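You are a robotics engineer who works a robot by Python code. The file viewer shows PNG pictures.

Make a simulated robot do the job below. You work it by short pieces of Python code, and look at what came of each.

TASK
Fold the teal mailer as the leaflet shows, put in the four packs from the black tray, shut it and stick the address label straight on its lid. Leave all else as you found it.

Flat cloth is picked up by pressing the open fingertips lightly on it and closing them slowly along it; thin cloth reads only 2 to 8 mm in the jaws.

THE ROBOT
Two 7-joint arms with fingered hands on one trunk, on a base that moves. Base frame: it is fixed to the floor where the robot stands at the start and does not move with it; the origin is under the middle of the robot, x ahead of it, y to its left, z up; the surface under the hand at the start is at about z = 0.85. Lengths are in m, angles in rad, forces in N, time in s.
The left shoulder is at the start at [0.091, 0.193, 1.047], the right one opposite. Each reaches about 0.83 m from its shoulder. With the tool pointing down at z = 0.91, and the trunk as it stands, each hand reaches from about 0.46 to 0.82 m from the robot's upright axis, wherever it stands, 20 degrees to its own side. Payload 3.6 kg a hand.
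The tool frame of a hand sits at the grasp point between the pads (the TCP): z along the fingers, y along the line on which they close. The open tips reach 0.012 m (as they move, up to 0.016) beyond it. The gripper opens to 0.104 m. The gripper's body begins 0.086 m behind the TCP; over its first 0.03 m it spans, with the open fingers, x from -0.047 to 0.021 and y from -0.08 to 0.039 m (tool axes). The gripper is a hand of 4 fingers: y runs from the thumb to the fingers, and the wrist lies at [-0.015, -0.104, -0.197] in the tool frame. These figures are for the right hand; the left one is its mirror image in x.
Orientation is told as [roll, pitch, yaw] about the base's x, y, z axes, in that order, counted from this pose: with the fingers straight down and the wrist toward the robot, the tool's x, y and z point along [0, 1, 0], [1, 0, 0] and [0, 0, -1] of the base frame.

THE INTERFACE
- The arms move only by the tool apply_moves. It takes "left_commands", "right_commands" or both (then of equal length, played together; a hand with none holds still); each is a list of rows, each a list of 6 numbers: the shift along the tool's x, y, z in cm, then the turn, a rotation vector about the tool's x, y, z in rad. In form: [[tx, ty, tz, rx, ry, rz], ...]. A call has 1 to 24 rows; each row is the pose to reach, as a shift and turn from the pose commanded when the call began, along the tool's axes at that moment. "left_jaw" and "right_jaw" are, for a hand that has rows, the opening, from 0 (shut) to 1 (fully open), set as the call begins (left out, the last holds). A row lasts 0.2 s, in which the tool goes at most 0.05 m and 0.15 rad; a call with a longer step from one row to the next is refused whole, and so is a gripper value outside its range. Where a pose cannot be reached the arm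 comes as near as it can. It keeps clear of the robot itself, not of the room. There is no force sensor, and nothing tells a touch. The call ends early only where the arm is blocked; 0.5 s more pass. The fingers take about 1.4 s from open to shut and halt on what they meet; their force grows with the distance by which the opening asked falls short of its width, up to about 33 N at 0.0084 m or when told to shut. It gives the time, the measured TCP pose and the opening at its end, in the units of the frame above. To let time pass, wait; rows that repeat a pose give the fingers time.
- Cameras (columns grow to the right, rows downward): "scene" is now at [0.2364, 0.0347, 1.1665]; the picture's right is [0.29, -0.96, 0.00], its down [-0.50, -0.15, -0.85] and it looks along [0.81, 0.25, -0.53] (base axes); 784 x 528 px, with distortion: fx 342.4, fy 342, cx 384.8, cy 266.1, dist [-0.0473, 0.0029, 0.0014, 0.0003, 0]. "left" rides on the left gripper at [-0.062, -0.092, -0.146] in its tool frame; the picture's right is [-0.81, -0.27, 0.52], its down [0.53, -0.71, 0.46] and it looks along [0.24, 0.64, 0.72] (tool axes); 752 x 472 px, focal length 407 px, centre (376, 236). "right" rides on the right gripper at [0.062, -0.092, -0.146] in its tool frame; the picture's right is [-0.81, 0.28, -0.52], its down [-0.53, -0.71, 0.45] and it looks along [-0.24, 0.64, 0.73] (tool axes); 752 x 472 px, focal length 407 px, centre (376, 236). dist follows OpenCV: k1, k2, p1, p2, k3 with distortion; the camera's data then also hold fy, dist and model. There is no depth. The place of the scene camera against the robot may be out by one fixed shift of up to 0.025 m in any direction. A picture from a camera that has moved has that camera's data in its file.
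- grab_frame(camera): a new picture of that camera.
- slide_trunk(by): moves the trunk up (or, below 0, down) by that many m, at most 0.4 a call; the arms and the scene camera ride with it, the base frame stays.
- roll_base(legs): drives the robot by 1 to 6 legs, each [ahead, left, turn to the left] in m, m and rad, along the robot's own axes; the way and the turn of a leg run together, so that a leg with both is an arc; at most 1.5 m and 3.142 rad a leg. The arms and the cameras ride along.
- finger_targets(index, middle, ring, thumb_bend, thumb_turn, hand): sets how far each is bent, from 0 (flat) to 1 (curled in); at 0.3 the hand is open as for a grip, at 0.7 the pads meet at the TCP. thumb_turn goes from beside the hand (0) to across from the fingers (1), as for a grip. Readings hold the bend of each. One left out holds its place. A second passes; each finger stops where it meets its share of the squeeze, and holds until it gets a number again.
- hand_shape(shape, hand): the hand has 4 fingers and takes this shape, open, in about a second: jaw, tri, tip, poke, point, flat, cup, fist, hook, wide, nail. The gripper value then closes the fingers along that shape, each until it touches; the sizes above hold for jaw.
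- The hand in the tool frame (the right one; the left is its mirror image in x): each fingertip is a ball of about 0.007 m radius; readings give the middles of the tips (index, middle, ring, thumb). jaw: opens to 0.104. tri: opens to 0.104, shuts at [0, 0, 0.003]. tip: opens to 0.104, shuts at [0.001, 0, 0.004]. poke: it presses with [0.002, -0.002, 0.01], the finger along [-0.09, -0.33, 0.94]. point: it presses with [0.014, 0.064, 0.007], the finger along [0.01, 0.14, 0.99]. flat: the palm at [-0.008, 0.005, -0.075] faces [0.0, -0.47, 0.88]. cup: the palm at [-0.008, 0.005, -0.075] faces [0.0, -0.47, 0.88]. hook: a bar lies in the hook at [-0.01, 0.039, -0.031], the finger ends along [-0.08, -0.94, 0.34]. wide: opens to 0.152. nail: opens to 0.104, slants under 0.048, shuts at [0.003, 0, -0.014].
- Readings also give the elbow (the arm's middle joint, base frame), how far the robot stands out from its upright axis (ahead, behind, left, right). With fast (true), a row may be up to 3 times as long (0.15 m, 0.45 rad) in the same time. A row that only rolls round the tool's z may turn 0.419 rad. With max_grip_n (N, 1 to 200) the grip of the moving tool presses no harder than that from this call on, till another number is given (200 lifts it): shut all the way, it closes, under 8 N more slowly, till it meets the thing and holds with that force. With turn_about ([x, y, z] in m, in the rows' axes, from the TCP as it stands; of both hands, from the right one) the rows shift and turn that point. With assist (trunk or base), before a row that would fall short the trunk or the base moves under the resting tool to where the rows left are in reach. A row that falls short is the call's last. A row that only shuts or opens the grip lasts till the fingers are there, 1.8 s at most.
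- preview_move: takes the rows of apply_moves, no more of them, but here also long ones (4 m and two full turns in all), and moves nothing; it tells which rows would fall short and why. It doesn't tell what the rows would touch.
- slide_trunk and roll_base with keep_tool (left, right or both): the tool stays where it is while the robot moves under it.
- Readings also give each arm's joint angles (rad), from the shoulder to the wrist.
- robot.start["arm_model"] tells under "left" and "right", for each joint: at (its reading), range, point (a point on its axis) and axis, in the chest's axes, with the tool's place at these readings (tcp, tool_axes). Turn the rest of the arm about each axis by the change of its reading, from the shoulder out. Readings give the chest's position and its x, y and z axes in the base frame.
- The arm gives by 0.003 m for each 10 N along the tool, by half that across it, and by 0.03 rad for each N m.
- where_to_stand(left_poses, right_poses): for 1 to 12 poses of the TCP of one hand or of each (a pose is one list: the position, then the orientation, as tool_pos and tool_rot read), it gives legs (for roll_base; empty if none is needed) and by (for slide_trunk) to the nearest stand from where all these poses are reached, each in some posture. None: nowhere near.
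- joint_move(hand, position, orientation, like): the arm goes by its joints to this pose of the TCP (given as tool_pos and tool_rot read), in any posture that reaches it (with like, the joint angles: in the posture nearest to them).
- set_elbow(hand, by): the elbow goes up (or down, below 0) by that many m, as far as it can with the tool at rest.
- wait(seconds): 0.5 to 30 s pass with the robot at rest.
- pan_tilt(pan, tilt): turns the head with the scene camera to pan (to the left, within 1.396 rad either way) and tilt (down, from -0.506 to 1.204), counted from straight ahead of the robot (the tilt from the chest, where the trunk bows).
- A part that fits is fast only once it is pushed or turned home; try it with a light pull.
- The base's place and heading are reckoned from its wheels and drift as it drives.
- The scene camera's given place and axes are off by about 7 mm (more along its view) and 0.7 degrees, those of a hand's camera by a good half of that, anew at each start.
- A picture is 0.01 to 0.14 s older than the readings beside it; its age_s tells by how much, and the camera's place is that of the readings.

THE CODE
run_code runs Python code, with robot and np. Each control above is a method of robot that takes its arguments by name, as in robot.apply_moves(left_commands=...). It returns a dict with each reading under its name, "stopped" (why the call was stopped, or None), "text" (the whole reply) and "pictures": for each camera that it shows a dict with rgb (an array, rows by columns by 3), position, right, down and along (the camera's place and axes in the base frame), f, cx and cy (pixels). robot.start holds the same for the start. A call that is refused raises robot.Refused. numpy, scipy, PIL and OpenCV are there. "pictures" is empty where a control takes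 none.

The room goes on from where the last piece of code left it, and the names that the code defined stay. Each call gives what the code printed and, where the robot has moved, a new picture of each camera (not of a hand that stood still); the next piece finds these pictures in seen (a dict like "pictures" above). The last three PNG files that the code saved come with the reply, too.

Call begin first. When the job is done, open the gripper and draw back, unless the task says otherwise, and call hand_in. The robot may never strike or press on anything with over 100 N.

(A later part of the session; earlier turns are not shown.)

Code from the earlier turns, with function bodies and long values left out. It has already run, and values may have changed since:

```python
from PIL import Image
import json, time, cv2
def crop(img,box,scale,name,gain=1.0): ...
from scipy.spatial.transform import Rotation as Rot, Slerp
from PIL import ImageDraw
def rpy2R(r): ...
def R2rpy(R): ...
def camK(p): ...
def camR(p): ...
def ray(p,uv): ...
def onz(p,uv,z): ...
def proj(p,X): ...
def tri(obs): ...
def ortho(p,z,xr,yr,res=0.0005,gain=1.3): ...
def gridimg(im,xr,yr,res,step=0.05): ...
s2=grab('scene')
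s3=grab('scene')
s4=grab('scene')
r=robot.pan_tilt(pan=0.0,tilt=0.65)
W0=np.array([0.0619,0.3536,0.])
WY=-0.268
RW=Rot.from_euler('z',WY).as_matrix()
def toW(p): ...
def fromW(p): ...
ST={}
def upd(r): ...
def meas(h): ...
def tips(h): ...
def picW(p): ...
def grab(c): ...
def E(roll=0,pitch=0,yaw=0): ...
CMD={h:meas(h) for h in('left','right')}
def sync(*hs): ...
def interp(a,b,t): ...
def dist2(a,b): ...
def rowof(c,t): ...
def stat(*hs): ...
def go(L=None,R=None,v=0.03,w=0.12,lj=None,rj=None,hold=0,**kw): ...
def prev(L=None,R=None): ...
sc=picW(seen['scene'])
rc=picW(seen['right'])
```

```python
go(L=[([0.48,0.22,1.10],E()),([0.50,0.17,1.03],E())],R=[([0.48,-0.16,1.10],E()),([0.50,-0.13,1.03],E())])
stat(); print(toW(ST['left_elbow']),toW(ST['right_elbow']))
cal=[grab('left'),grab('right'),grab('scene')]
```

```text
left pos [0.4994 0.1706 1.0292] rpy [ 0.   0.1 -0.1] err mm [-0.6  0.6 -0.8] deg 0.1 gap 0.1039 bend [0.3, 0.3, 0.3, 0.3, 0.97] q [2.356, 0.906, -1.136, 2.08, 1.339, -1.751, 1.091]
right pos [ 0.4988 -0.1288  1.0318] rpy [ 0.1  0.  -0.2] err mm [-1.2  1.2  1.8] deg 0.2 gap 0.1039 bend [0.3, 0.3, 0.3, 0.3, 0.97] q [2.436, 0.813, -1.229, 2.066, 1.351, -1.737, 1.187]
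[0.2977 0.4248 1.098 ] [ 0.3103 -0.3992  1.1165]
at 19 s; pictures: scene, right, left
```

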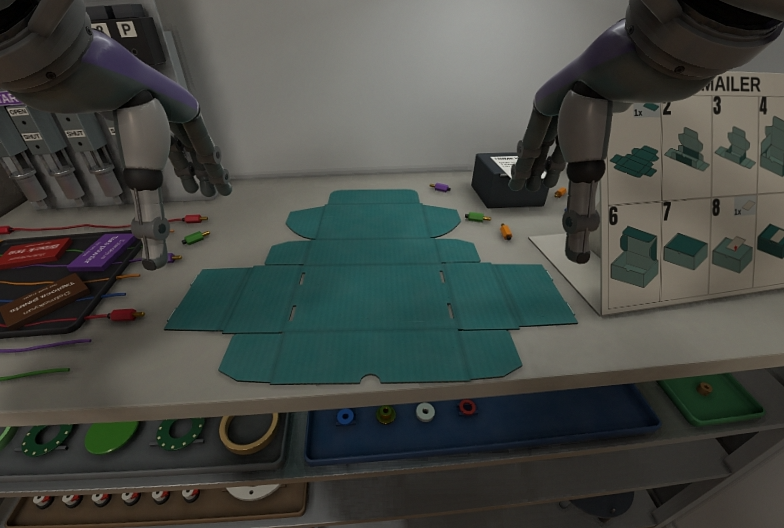

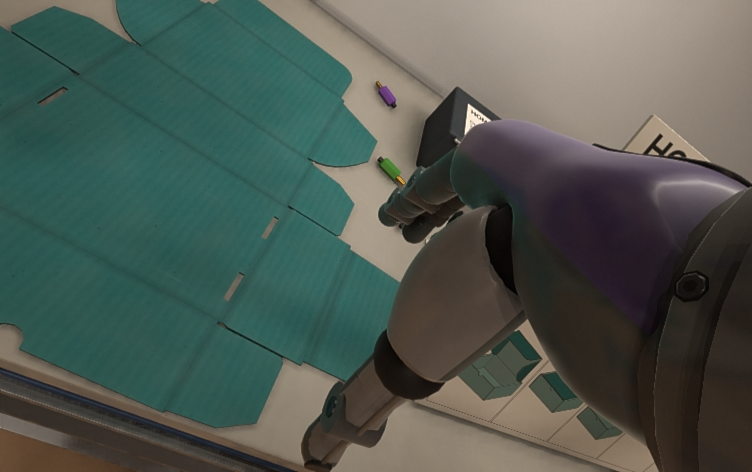

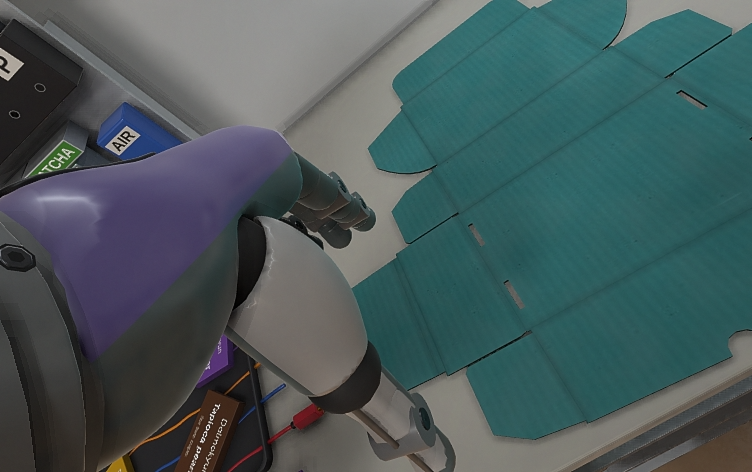

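```python
poses=[(([0.52,0.17,0.96],E(0,0,0)),([0.52,-0.13,0.96],E(0,0,0))),
(([0.58,0.20,0.98],E(0,0,-40)),([0.53,-0.12,0.98],E(0,0,35))),
(([0.62,0.12,1.0],E(0,-5,-10)),([0.60,-0.10,1.0],E(0,-5,20))),
(([0.50,0.13,0.95],E(0,-25,-10)),([0.50,-0.10,0.95],E(0,-25,10))),
(([0.50,0.17,1.05],E(0,0,10)),([0.50,-0.13,1.05],E(0,0,-5)))]
for a,b in poses:
    go(L=a,R=b); upd(robot.wait(seconds=0.5))
    cal+= [grab('left'),grab('right')]
    print(toW(ST['right_elbow']),ST['chest position'])
cal.append(grab('scene'))
xr=(0.42,1.02);yr=(-0.3,0.35)
ims=[ortho(p,0.85,xr,yr,0.002) for p in cal]
while len(ims)%5: ims.append(ims[0]*0)
Image.fromarray(np.vstack([np.hstack(ims[i:i+5]) for i in range(0,len(ims),5)])).save('a.png')
```

```text
[ 0.3147 -0.4029  1.0833] [0.1312, 0.3382, 1.0619]
[ 0.3045 -0.4178  1.0737] [0.1312, 0.3381, 1.0619]
[ 0.3363 -0.3788  1.0812] [0.1307, 0.3375, 1.067]
[ 0.2867 -0.4278  1.0395] [0.1309, 0.3381, 1.0671]
[ 0.3226 -0.3855  1.1305] [0.1307, 0.3382, 1.0693]
at 30 s; pictures: scene, right, left, a.png
```

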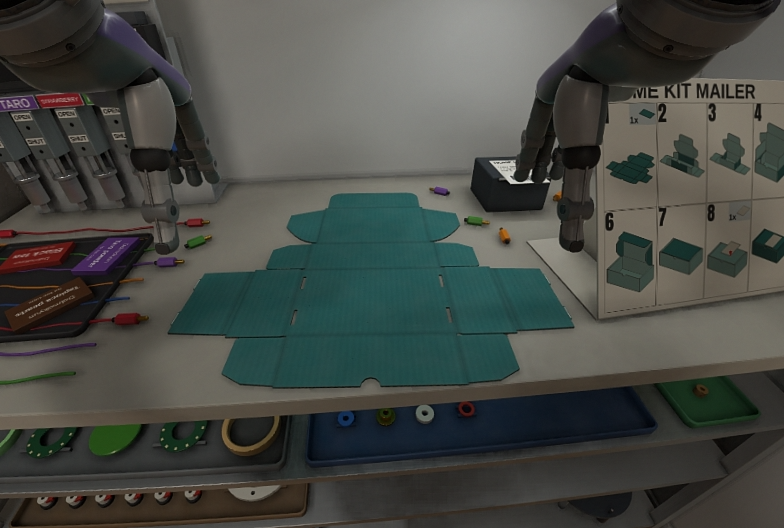

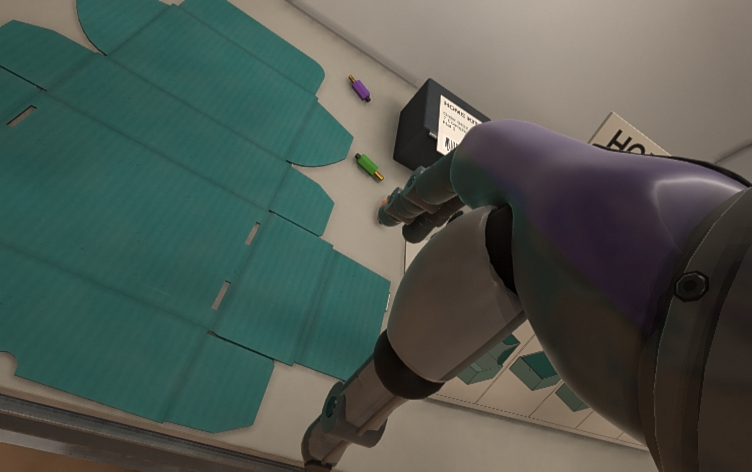

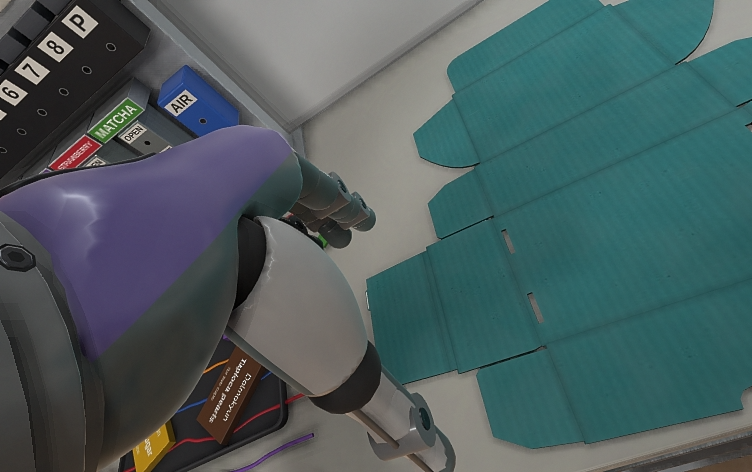

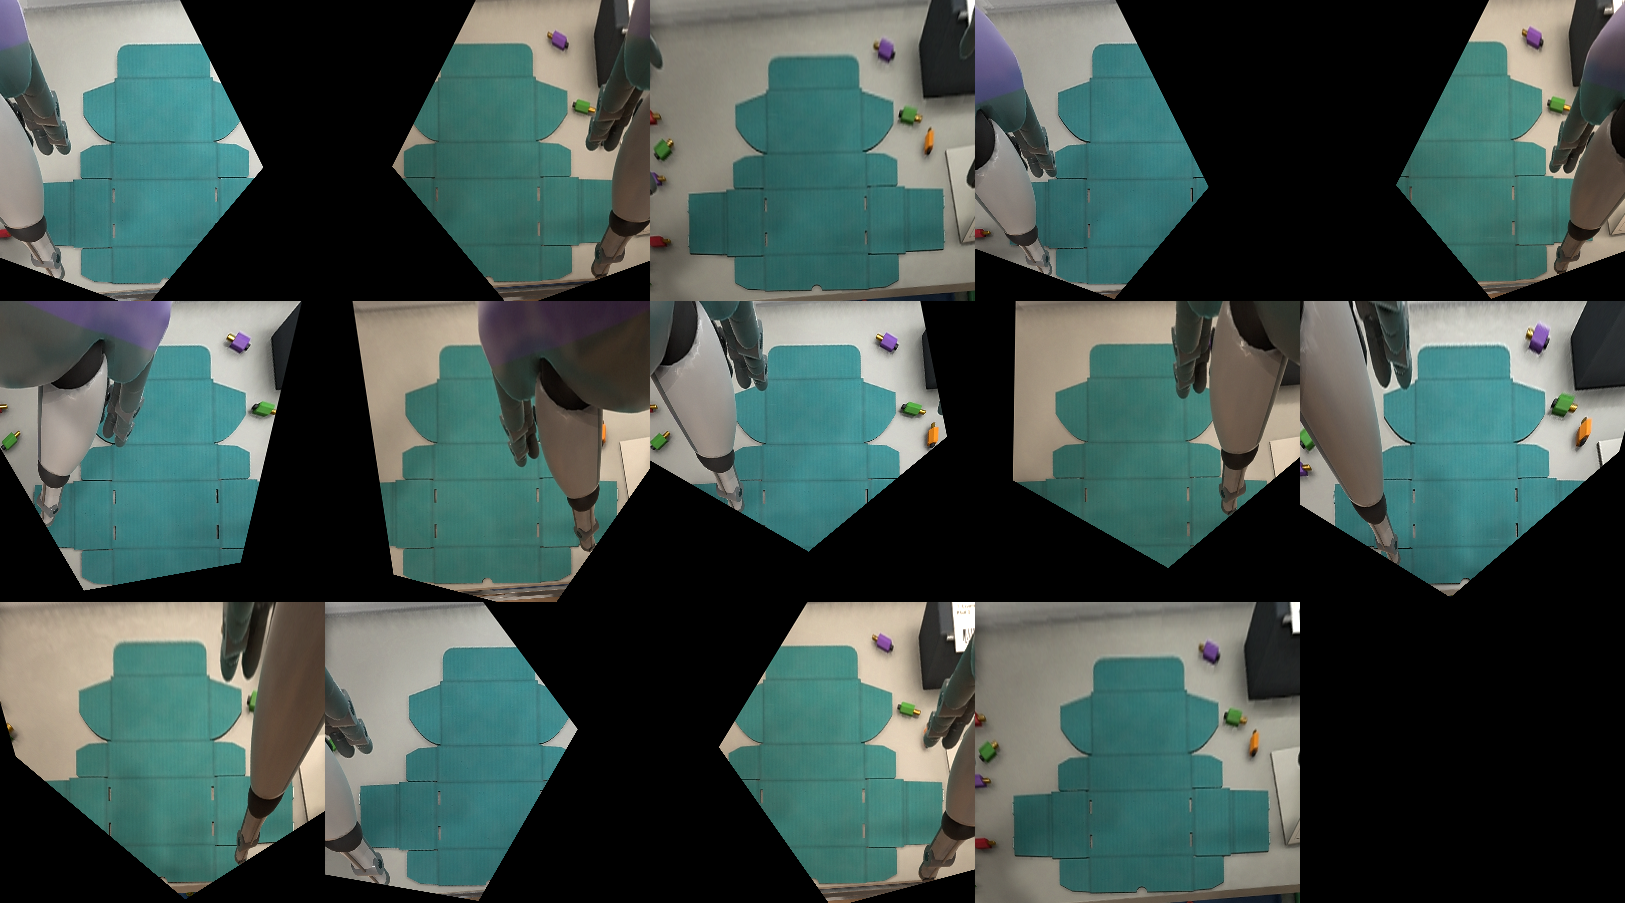

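```python
from scipy.optimize import least_squares
def tealness(im):
    f=im.astype(np.float32)+2; t=(f[...,1]-f[...,0])/(f[...,1]+f[...,0]); return np.clip((t-0.03)/0.2,0,1).astype(np.float32)
def handmask(cam):
    m=np.ones((472,752),np.uint8)*255
    poly=np.array([(0,170),(200,115),(290,120),(385,195),(385,260),(350,270),(470,440),(470,472),(370,472),(240,350),(190,400),(190,472),(0,472)])
    if cam=='right': poly=poly*[-1,1]+[752,0]
    cv2.fillPoly(m,[poly.astype(np.int32)],0); return m
res=0.0005; xr=(0.42,1.0);yr=(-0.28,0.32)
def orthoT(p,z):
    T=tealness(ortho(p,z,xr,yr,res,1.0))
    q=dict(p); q['rgb']=handmask(p['cam']) if p['cam']!='scene' else np.full((528,784),255,np.uint8)
    return T, ortho(q,z,xr,yr,res,1.0)>250
OT=[orthoT(p,0.85) for p in cal]
ref=OT[2][0]
cs=cv2.goodFeaturesToTrack(cv2.GaussianBlur(ref,(0,0),3),60,0.05,40,blockSize=15).reshape(-1,2)
px2w=lambda uv: np.array([xr[1]-uv[1]*res,yr[1]-uv[0]*res,0.85])
cs=[c for c in cs if -0.25<px2w(c)[1]<0.27 and px2w(c)[0]>0.44 and not(px2w(c)[0]>0.72 and px2w(c)[1]<-0.165)]
I=Image.fromarray(ortho(cal[2],0.85,xr,yr,res));d=ImageDraw.Draw(I)
obs=[];H=36
for j,c in enumerate(cs):
    u,v=int(c[0]),int(c[1]); d.text((u,v),str(j),fill=(255,0,0))
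    if min(u,v)<H or v+H>ref.shape[0] or u+H>ref.shape[1]: continue
    T=ref[v-H:v+H,u-H:u+H]
    for i,(O,M) in enumerate(OT):
        du,dv=(0,0) if cal[i]['cam']=='scene' else (-2,-36)
        S=26;u0=u+du-H-S;v0=v+dv-H-S
        if u0<0 or v0<0: continue
        A=O[v0:v0+2*(H+S),u0:u0+2*(H+S)]
        if A.shape!=(2*(H+S),2*(H+S)): continue
        sc_=cv2.matchTemplate(A,T,cv2.TM_CCOEFF_NORMED);_,mx,_,loc=cv2.minMaxLoc(sc_)
        uu,vv=u0+loc[0]+H,v0+loc[1]+H
        if mx>0.75 and 0<loc[0]<2*S and 0<loc[1]<2*S and M[vv-H:vv+H,uu-H:uu+H].all():
            obs.append((i,j,proj(cal[i],px2w((uu,vv)))[0]))
I.save('a.png'); print(len(cs),len(obs),np.bincount([o[0] for o in obs]))
def corr(p,c):
    q=dict(p); R=camR(p); R2=Rot.from_rotvec(c[3:6]).as_matrix()@R
    q['position']=p['position']+c[:3]@R; q['right'],q['down'],q['along']=R2; return q
names=['left','right','scene']
def resid(x):
    C=x[:18].reshape(3,6); z=x[18]; P=x[19:].reshape(-1,2)
    Q=[corr(p,C[names.index(p['cam'])]) for p in cal]
    e=[proj(Q[i],[P[j,0],P[j,1],z])[0]-uv for i,j,uv in obs]
    pr=np.r_[C[0,:3]/0.004,C[0,3:]/0.006,C[1,:3]/0.004,C[1,3:]/0.006,C[2,:3]/0.02,C[2,3:]/0.012]
    return np.r_[np.ravel(e),pr,((P-P0)/0.2).ravel()]
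P0=np.array([px2w(c)[:2] for c in cs])
sol=least_squares(resid,np.r_[np.zeros(18),0.85,P0.ravel()],loss='soft_l1',x_scale=0.01)
print(sol.x[:18].reshape(3,6),sol.x[18],np.std(sol.fun[:2*len(obs)]),np.median(np.abs(sol.fun[:2*len(obs)])))
```

```text
35 218 [14 15 31  9  8 15 18  9 13 13 12 14 16 31]
[[-0.0007  0.0007  0.0005 -0.0021  0.0037 -0.003 ]
 [ 0.0004  0.0037 -0.0042 -0.0019 -0.0038 -0.001 ]
 [-0.0046 -0.0128  0.0039  0.0001 -0.0027 -0.0088]] 0.8530704994257063 0.6199417332207512 0.2561244774203999
at 30 s; pictures: a.png
```

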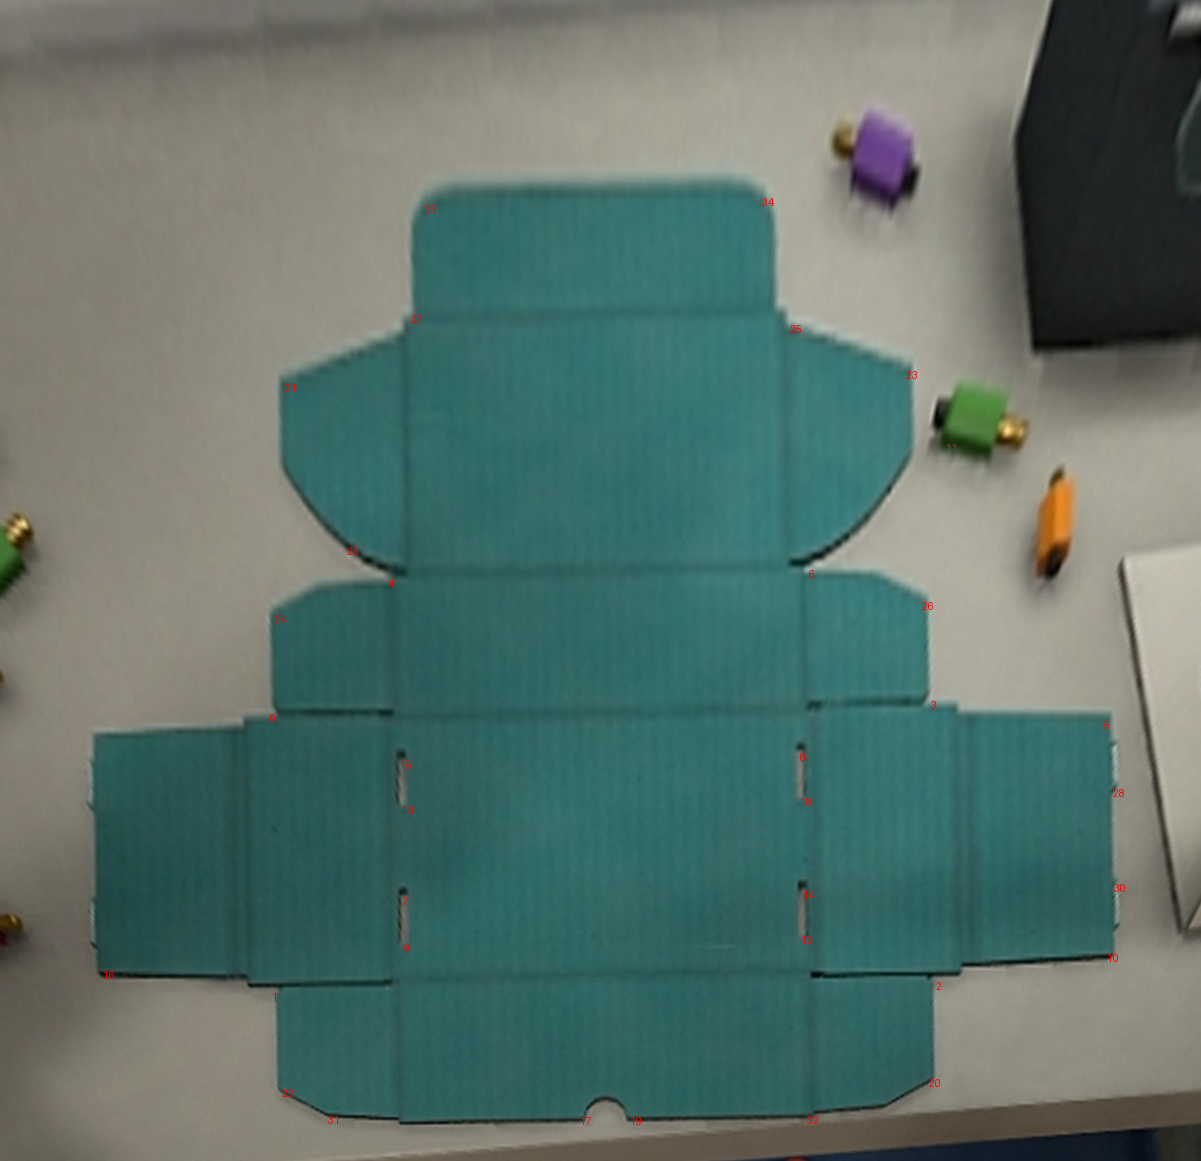

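```python
CAL={n:sol.x[:18].reshape(3,6)[i].copy() for i,n in enumerate(names)}
_grab0=grab
def grab(c):
    q=_grab0(c); return corr(q,CAL[c])
def sn(c):
    q=picW(seen[c]); q['cam']=c; return corr(q,CAL[c])
calc=[corr(p,CAL[p['cam']]) for p in cal]
xr=(0.44,0.95);yr=(-0.26,0.30);res=0.0004
acc=0;wsum=0
for p in calc:
    if p['cam']=='scene': continue
    im=ortho(p,0.853,xr,yr,res,1.0).astype(float)
    q=dict(p); q['rgb']=cv2.GaussianBlur(cv2.erode(np.pad(handmask(p['cam'])[3:-3,3:-3],3),np.ones((15,15))),(0,0),4)
    m=ortho(q,0.853,xr,yr,res,1.0)/255.
    xs=np.arange(xr[1],xr[0],-res); ys=np.arange(yr[1],yr[0],-res); Y,X=np.meshgrid(ys,xs)
    dd=(X-p['position'][0])**2+(Y-p['position'][1])**2+(0.853-p['position'][2])**2
    w_=m**4/dd**4
    acc=acc+im*w_[...,None]; wsum=wsum+w_
mos=np.clip(acc/(wsum[...,None]+1e-9)*1.5,0,255).astype(np.uint8)
gridimg(mos,xr,yr,res,0.02).save('a.png')
crop(cal[3]['rgb'],(376,120,752,472),3.5,'b.png',1.4)
```

```text
at 30 s; pictures: a.png, b.png
```

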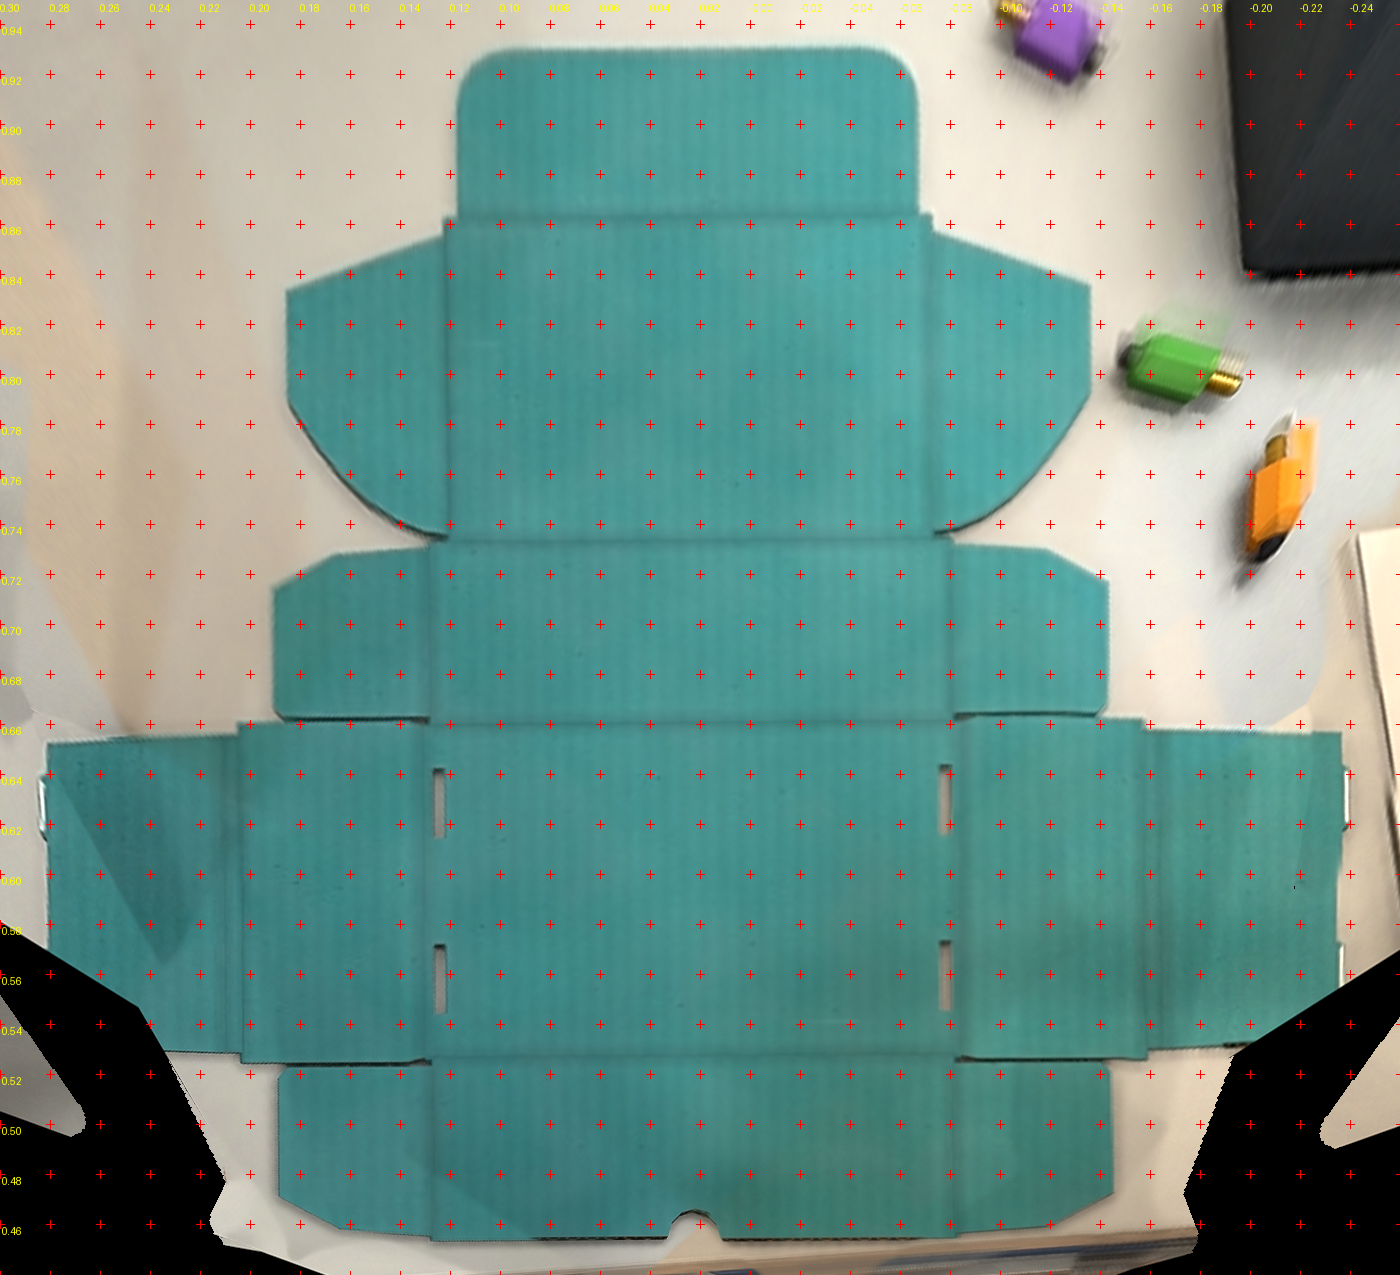

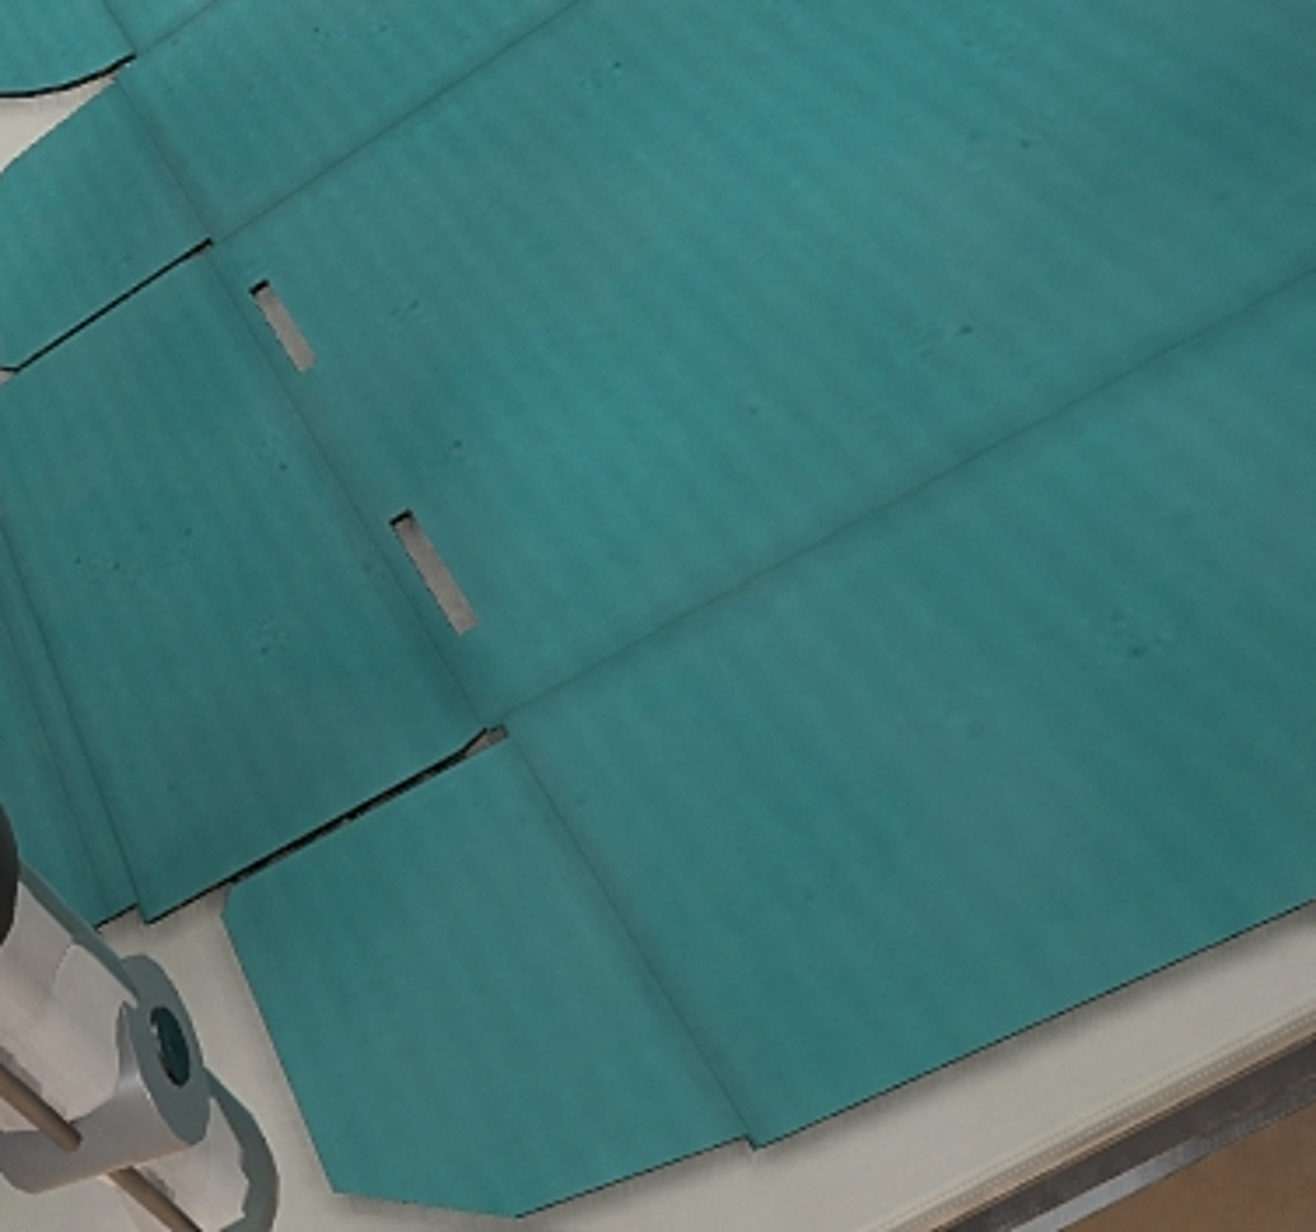

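```python
sync()
go(L=([0.50,0.25,1.03],E(0,0,0)),R=([0.47,-0.05,1.0],E(0,0,70)))
upd(robot.hand_shape(shape='nail',hand='right'))
ims=[]
for j in [1.0,0.6,0.45,0.3,0.15,0.0]:
    go(R=(None,None),rj=j,hold=4)
    print(j,ST['right_finger_gap'],ST['right_bend'],ST['right_fingertips'])
    p=grab('scene'); c=proj(p,meas('right')[0]+[0,0,0.035])[0].astype(int)
    ims.append(np.array(crop(p['rgb'],(c[0]-110,c[1]-100,c[0]+110,c[1]+70),2.4,'t.png',2.0)))
Image.fromarray(np.vstack([np.hstack(ims[:3]),np.hstack(ims[3:])])).save('a.png')
import os; os.remove('t.png')
stat('right')
```

```text
1.0 0.0977 [0.31, 0.93, 0.95, 0.3, 0.97] [[-0.0007, 0.0584, 0.0027], [-0.0085, -0.0029, -0.0475], [-0.0246, -0.0066, -0.0548], [0.0005, -0.0596, 0.0021]]
0.6 0.0627 [0.49, 0.93, 0.95, 0.39, 1.0] [[0.0001, 0.0376, -0.0031], [-0.0085, -0.0029, -0.0475], [-0.0251, -0.0066, -0.0562], [0.0002, -0.0383, -0.0041]]
0.45 0.0451 [0.61, 0.93, 0.95, 0.39, 1.0] [[0.0009, 0.0306, -0.0148], [-0.0089, -0.0032, -0.0462], [-0.0252, -0.0072, -0.0551], [0.0009, -0.0314, -0.0132]]
0.3 0.0308 [0.7, 0.93, 0.95, 0.5, 1.0] [[0.0024, 0.0224, -0.0138], [-0.0089, -0.0032, -0.0462], [-0.0252, -0.0072, -0.0551], [0.0022, -0.0226, -0.0151]]
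0.15 0.0159 [0.73, 0.93, 0.95, 0.5, 1.0] [[0.0035, 0.0145, -0.0145], [-0.0089, -0.0032, -0.0462], [-0.0252, -0.0072, -0.0551], [0.0029, -0.0157, -0.0147]]
0.0 0.0 [0.77, 0.98, 1.0, 0.52, 1.0] [[0.0034, 0.0033, -0.0134], [-0.009, -0.0035, -0.0549], [-0.0246, -0.0056, -0.0623], [0.0009, -0.0059, -0.0149]]
right pos [ 0.4706 -0.0495  1.0023] rpy [ 0.  -0.2 70. ] err mm [0.6 0.5 2.3] deg 0.2 gap 0.0 bend [0.77, 0.98, 1.0, 0.52, 1.0] q [2.121, 0.742, -1.042, 1.932, 1.721, -1.395, -0.009]
at 45 s; pictures: scene, right, left, a.png
```

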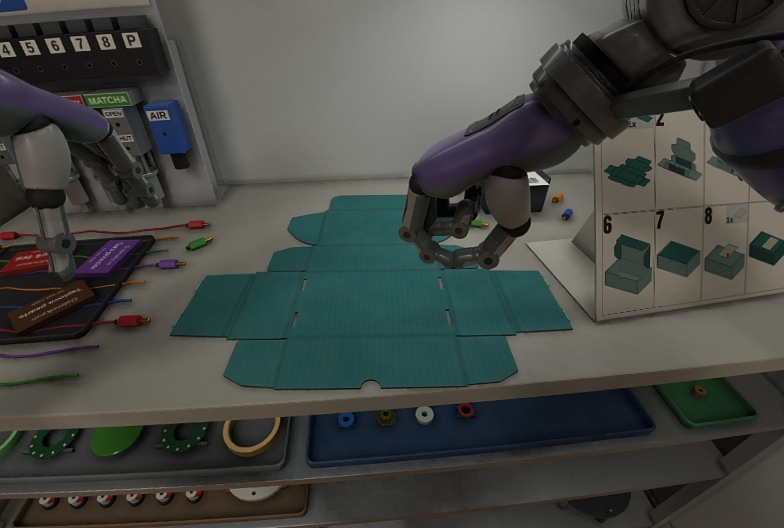

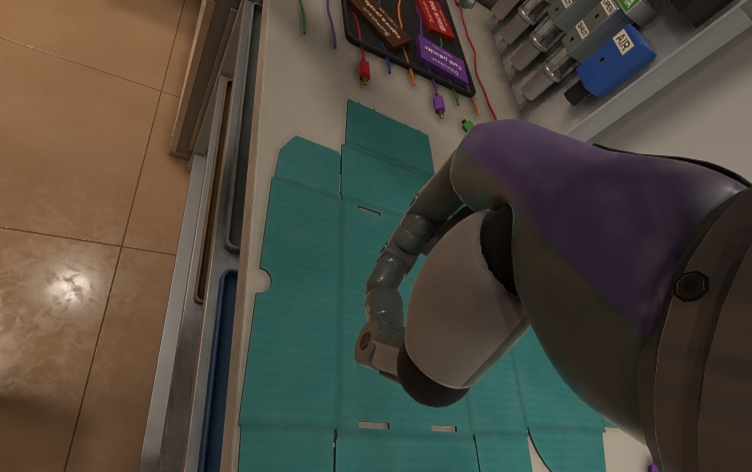

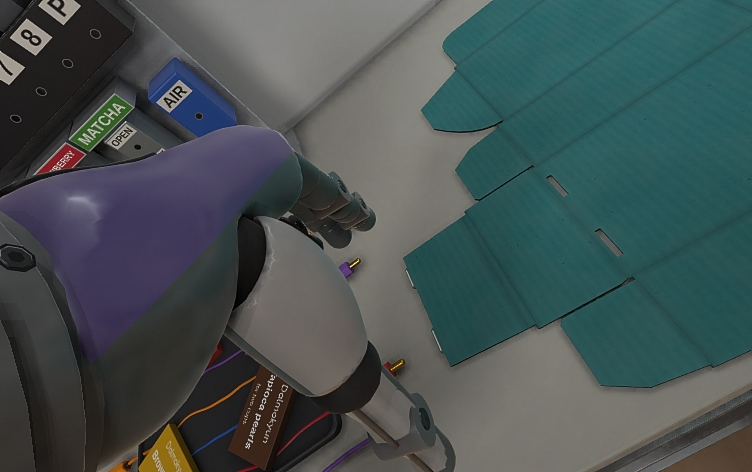

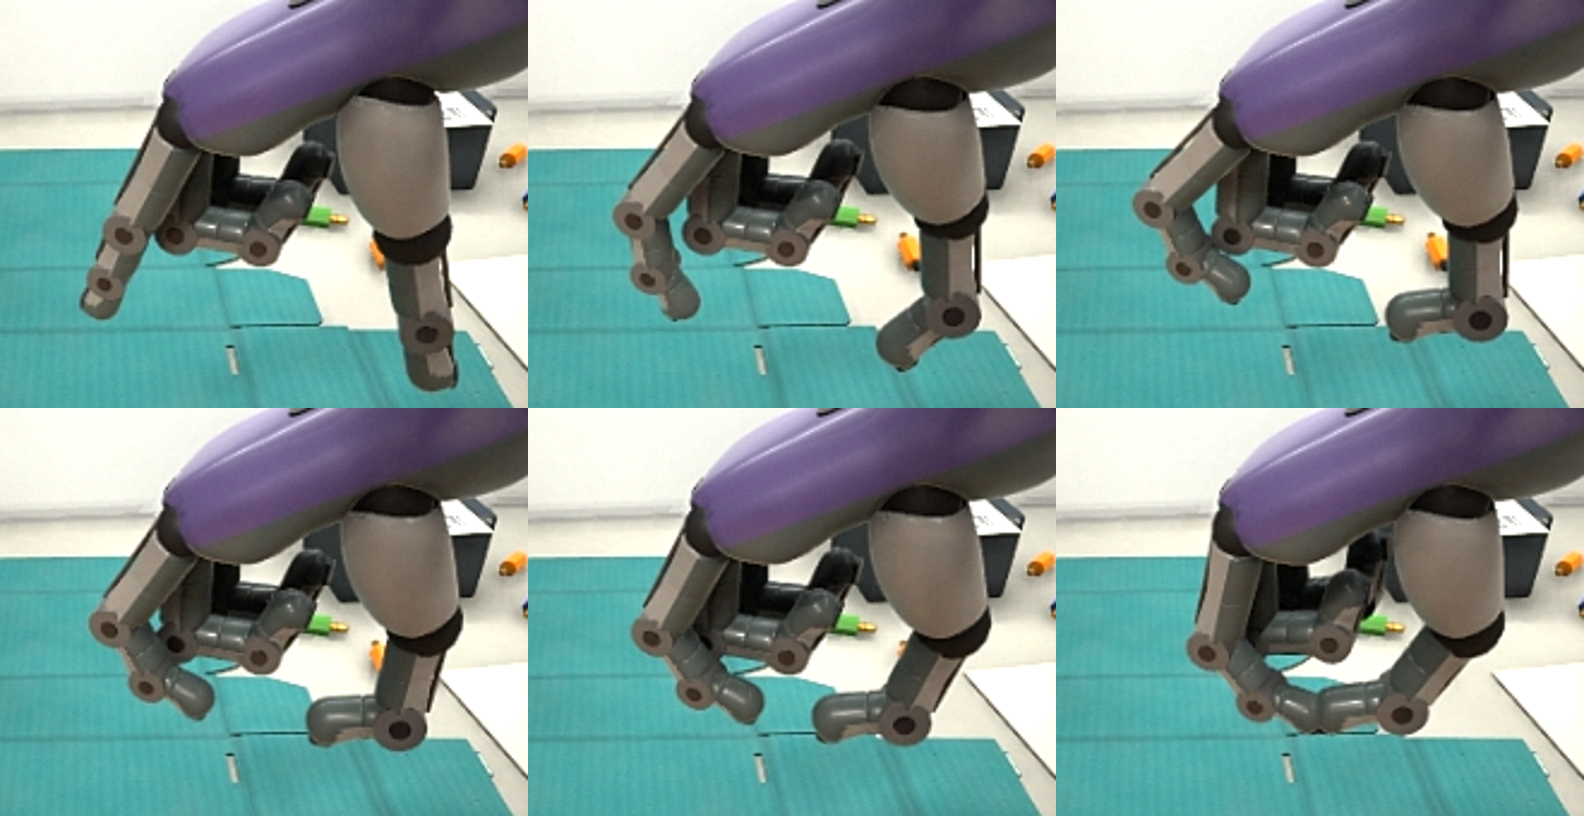

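```python
def cropa(img,box,scale,gain=1.0):
    im=Image.fromarray(np.clip(img.astype(float)*gain,0,255).astype(np.uint8)).crop(box)
    return np.array(im.resize((int(im.width*scale),int(im.height*scale)),Image.BICUBIC))
def tile(ims,n,name):
    ims=list(ims)
    while len(ims)%n: ims.append(ims[0]*0)
    Image.fromarray(np.vstack([np.hstack(ims[i:i+n]) for i in range(0,len(ims),n)])).save(name)
go(R=([0.47,-0.03,1.0],E(0,0,90)))
ims=[];SH={}
for s,j in [('jaw',1),('jaw',0.4),('jaw',0),('tip',0),('poke',None),('point',None),('flat',None),('hook',None),('wide',None),('wide',0.6),('fist',None),('cup',None)]:
    upd(robot.hand_shape(shape=s,hand='right'))
    if j is not None: go(R=(None,None),rj=j,hold=4)
    print(s,j,ST['right_finger_gap'],ST['right_bend'],ST['right_fingertips']); SH[(s,j)]=np.array(ST['right_fingertips'])
    p=grab('scene'); c=proj(p,meas('right')[0]+[0,0,0.035])[0].astype(int)
    ims.append(cropa(p['rgb'],(c[0]-150,c[1]-90,c[0]+130,c[1]+90),1.45,2.0))
tile(ims,4,'a.png')
```

```text
jaw 1 0.1038 [0.3, 0.3, 0.3, 0.33, 0.97] [[0.0059, 0.0577, 0.0042], [-0.0109, 0.0594, 0.0035], [-0.0283, 0.0591, 0.0009], [-0.0002, -0.0598, 0.0024]]
jaw 0.4 0.0418 [0.54, 0.54, 0.54, 0.54, 1.0] [[0.0062, 0.0281, 0.0031], [-0.0115, 0.0287, 0.0029], [-0.0275, 0.0295, -0.0005], [-0.0001, -0.0293, 0.0025]]
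jaw 0 0.0058 [0.54, 0.71, 0.71, 0.7, 1.0] [[0.0061, 0.0273, 0.004], [-0.011, 0.0031, 0.0037], [-0.0276, 0.0047, 0.0], [-0.0001, -0.0067, 0.003]]
tip 0 0.0 [0.79, 0.98, 1.0, 0.79, 1.0] [[0.0068, -0.0209, -0.0083], [-0.0084, -0.0019, -0.0558], [-0.0248, -0.0067, -0.0619], [-0.0054, 0.0119, -0.0062]]
poke None 0.0 [0.69, 0.9, 0.93, 1.0, 0.92] [[0.0023, 0.0037, 0.0046], [-0.0092, -0.0046, -0.0423], [-0.025, -0.0065, -0.0523], [0.0123, 0.0002, -0.037]]
point None 0.0 [0.28, 0.98, 0.97, 0.99, 0.61] [[0.0142, 0.0634, -0.0005], [-0.0095, -0.0085, -0.0545], [-0.0239, -0.0095, -0.0575], [0.0182, 0.0335, -0.0279]]
flat None 0.0959 [0.02, 0.05, 0.05, 0.74, 0.15] [[0.0119, 0.0943, -0.0232], [-0.0112, 0.0992, -0.0125], [-0.0322, 0.0929, -0.0191], [0.0403, 0.0552, -0.0475]]
hook None 0.0402 [0.54, 0.5, 0.56, 0.77, 0.13] [[0.0074, 0.0371, -0.0149], [-0.0103, 0.0387, -0.0102], [-0.0288, 0.0335, -0.0151], [0.0488, 0.0497, -0.0436]]
wide None 0.1274 [0.15, 0.19, 0.17, 0.01, 0.79] [[0.0059, 0.0829, -0.0141], [-0.0113, 0.0796, -0.0115], [-0.0279, 0.0785, -0.0138], [0.0079, -0.0773, -0.0098]]
wide 0.6 0.0913 [0.35, 0.35, 0.35, 0.35, 0.98] [[0.006, 0.0529, 0.0041], [-0.0109, 0.0522, 0.0045], [-0.0279, 0.0546, 0.0], [-0.0002, -0.0535, 0.0023]]
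fist None 0.0 [0.97, 0.97, 0.98, 0.92, 0.63] [[0.0052, -0.0064, -0.0537], [-0.0099, -0.0078, -0.0517], [-0.0258, -0.0098, -0.059], [0.0211, 0.0209, -0.0173]]
cup None 0.0472 [0.0, 0.0, 0.04, 0.35, 0.32] [[0.0191, 0.0948, -0.0249], [-0.0082, 0.1056, -0.0201], [-0.0375, 0.0933, -0.019], [0.0542, 0.04, -0.0329]]
at 79 s; pictures: scene, right, a.png
```

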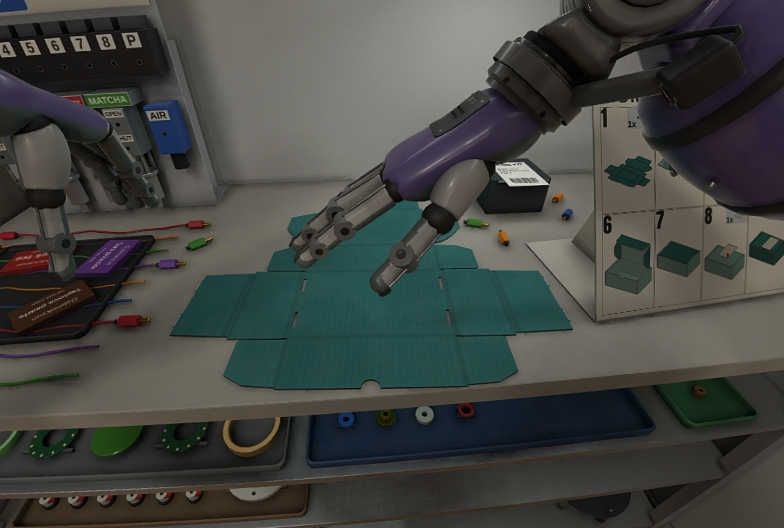

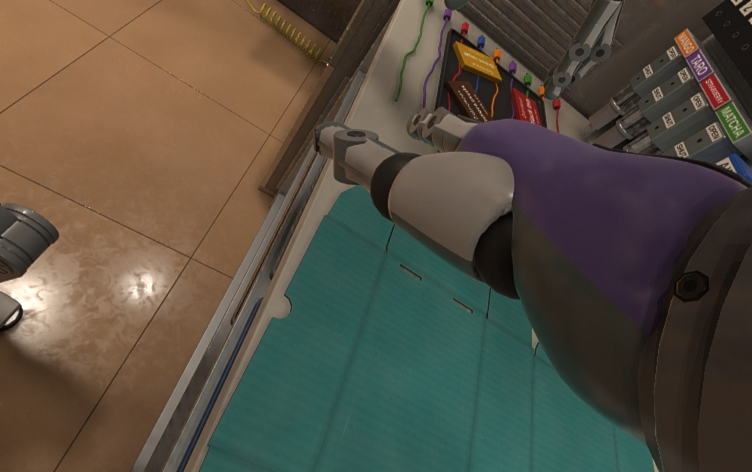

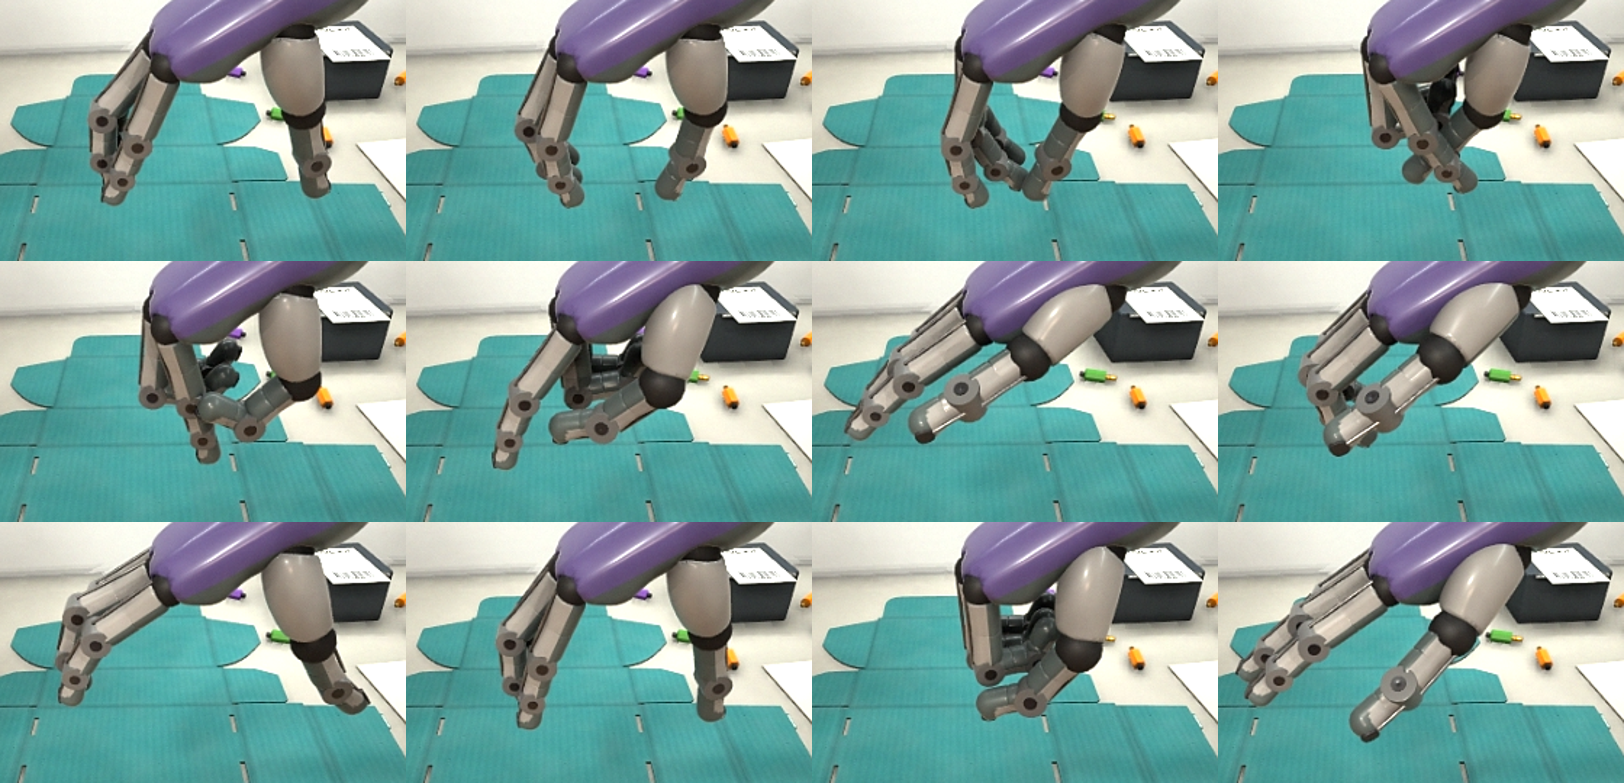

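```python
def at(pt,world,R): return (np.array(world,float)-R@np.array(pt,float),R)
def ft(h,i): return np.array(ST[h+'_fingertips'][i])
def mv(h,pose,**kw): return go(**{('L' if h=='left' else 'R'):pose},**kw)
def rel(h,d,**kw): return mv(h,(CMD[h][0]+np.array(d,float),CMD[h][1]),**kw)
def settle(h,n=2):
    """free air: correct the tracked command so that the measured pose meets it"""
    t=CMD[h]
    for i in range(n):
        sync(h); 
        d=dist2(CMD[h],t)
        if d[0]<0.0005 and d[1]<0.004: break
        mv(h,t)
def probe(h,d,n,i=0,stop=0.0015):
    d=np.array(d,float); u=d/np.linalg.norm(d); t0=tips(h)[i]; c0=CMD[h][0].copy(); m0=meas(h)[0]
    for k in range(n):
        rel(h,d); lag=(CMD[h][0]-c0-(tips(h)[i]-t0))@u; lag2=(CMD[h][0]-c0-(meas(h)[0]-m0))@u
        print(k,'tip',tips(h)[i],'lag %.1f arm %.1f'%(lag*1000,lag2*1000))
        if lag>stop: return True
    return False
t0=time.time()
go(R=([0.44,-0.08,1.0],E(0,0,0)))
upd(robot.hand_shape(shape='nail',hand='right')); go(R=(None,None),rj=0.45,hold=4)
upd(robot.hand_shape(shape='point',hand='left'))
print(ST['left_fingertips'],ST['right_fingertips'])
sync()
Rl=E(0,0,-85)
go(L=at(ft('left',0),[0.615,0.085,0.95],Rl))
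go(L=at(ft('left',0),[0.615,0.085,0.872],Rl)); settle('left')
stat()
probe('left',[0,0,-0.0015],14,stop=0.003)
print(time.time()-t0)
```

```text
[[-0.0132, 0.0597, 0.0011], [0.0099, -0.0073, -0.0565], [0.0247, -0.0109, -0.0568], [-0.0195, 0.0326, -0.0279]] [[0.001, 0.0298, -0.0133], [-0.0086, -0.0049, -0.0475], [-0.0252, -0.007, -0.0571], [0.0006, -0.0307, -0.014]]
left pos [0.6239 0.1458 0.8758] rpy [  0.   -0.4 -84.9] err mm [1.  0.3 0.8] deg 0.4 gap 0.0002 bend [0.29, 1.0, 1.0, 0.99, 0.87] q [1.977, 0.579, -1.124, 1.07, 1.822, -1.445, -1.037]
right pos [ 0.4413 -0.0816  1.0007] rpy [-0.1  0.  -0.2] err mm [-0.5 -0.8 -2.1] deg 0.2 gap 0.0442 bend [0.61, 0.93, 0.95, 0.39, 1.0] q [2.395, 0.724, -1.276, 2.293, 1.337, -1.778, 1.497]
0 tip [0.6153 0.0864 0.8724] lag 0.7 arm 0.7
1 tip [0.6148 0.0853 0.871 ] lag 0.8 arm 0.8
2 tip [0.6149 0.0839 0.8696] lag 0.9 arm 0.9
3 tip [0.6161 0.0856 0.8673] lag 0.1 arm 0.1
4 tip [0.6155 0.0863 0.8661] lag 0.4 arm 0.4
5 tip [0.6158 0.0857 0.8657] lag 1.5 arm 1.5
6 tip [0.6158 0.0864 0.8637] lag 1.0 arm 1.0
7 tip [0.616  0.086  0.8619] lag 0.7 arm 0.7
8 tip [0.6159 0.0853 0.861 ] lag 1.3 arm 1.3
9 tip [0.6148 0.0865 0.8589] lag 0.7 arm 0.7
10 tip [0.6153 0.0855 0.8577] lag 1.0 arm -0.3
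11 tip [0.6156 0.0827 0.8593] lag 4.1 arm 1.0
21.42791771888733
at 99 s; pictures: scene, right, left
```

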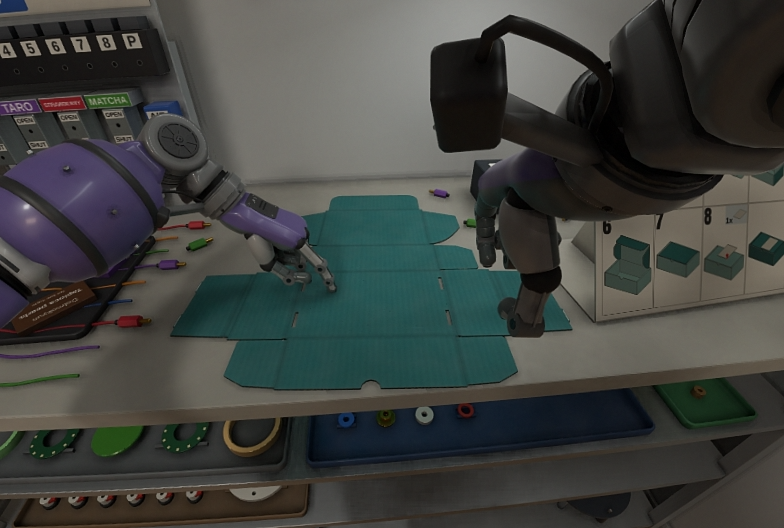

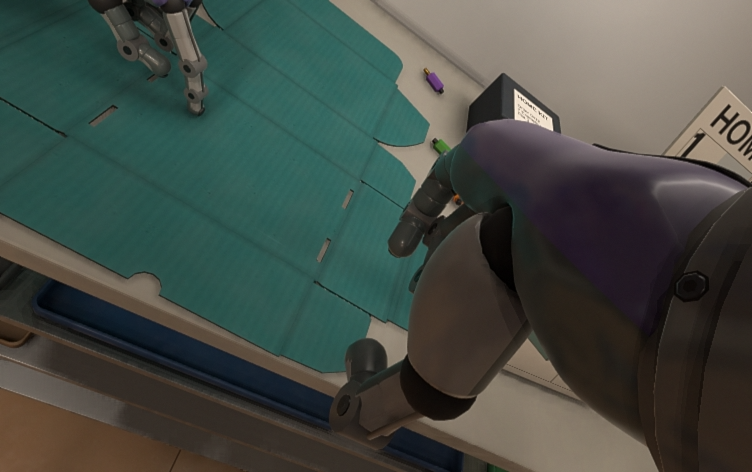

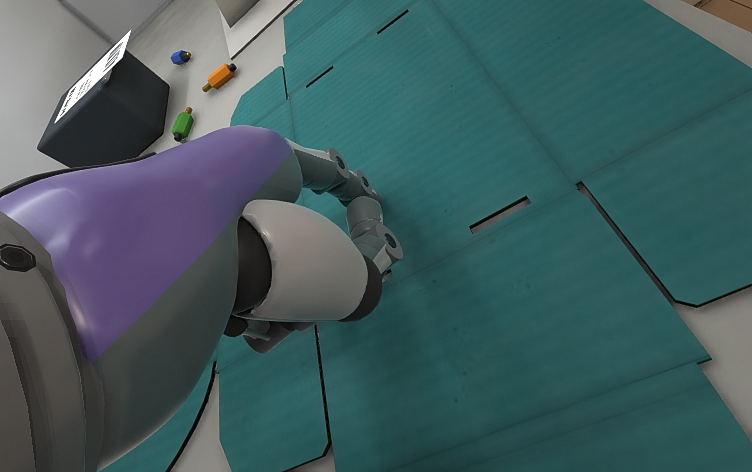

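```python
rel('left',[0,0,-0.002]); print(tips('left')[0],ft('left',0)); stat('left')
go(R=([0.44,-0.14,1.0],E(0,0,0)))
rel('left',[-0.022,0.005,0],v=0.004); print(tips('left')[0],ft('left',0)); stat('left')
def top(cam='scene',z=0.853,xr=(0.40,0.96),yr=(-0.28,0.32),res=0.0006,name='a.png',p=None,gain=1.6,step=0.02):
    p=p or grab(cam); gridimg(ortho(p,z,xr,yr,res,gain),xr,yr,res,step).save(name); return p
p=top()
```

```text
[0.6149 0.0824 0.8579] [-0.014   0.0623 -0.0001]
left pos [0.6233 0.1456 0.8572] rpy [  0.   -0.5 -84.9] err mm [0.4 0.1 2.2] deg 0.5 gap 0.0 bend [0.28, 1.0, 1.0, 0.99, 0.87] q [1.941, 0.579, -1.122, 1.068, 1.81, -1.419, -1.058]
[0.5932 0.0879 0.8574] [-0.014   0.0623 -0.0001]
left pos [0.6016 0.1512 0.8565] rpy [  0.1  -0.7 -85. ] err mm [0.8 0.7 1.5] deg 0.7 gap 0.0 bend [0.28, 1.0, 1.0, 0.99, 0.87] q [1.929, 0.67, -1.148, 1.225, 1.841, -1.382, -0.993]
at 102 s; pictures: scene, right, left, a.png
```

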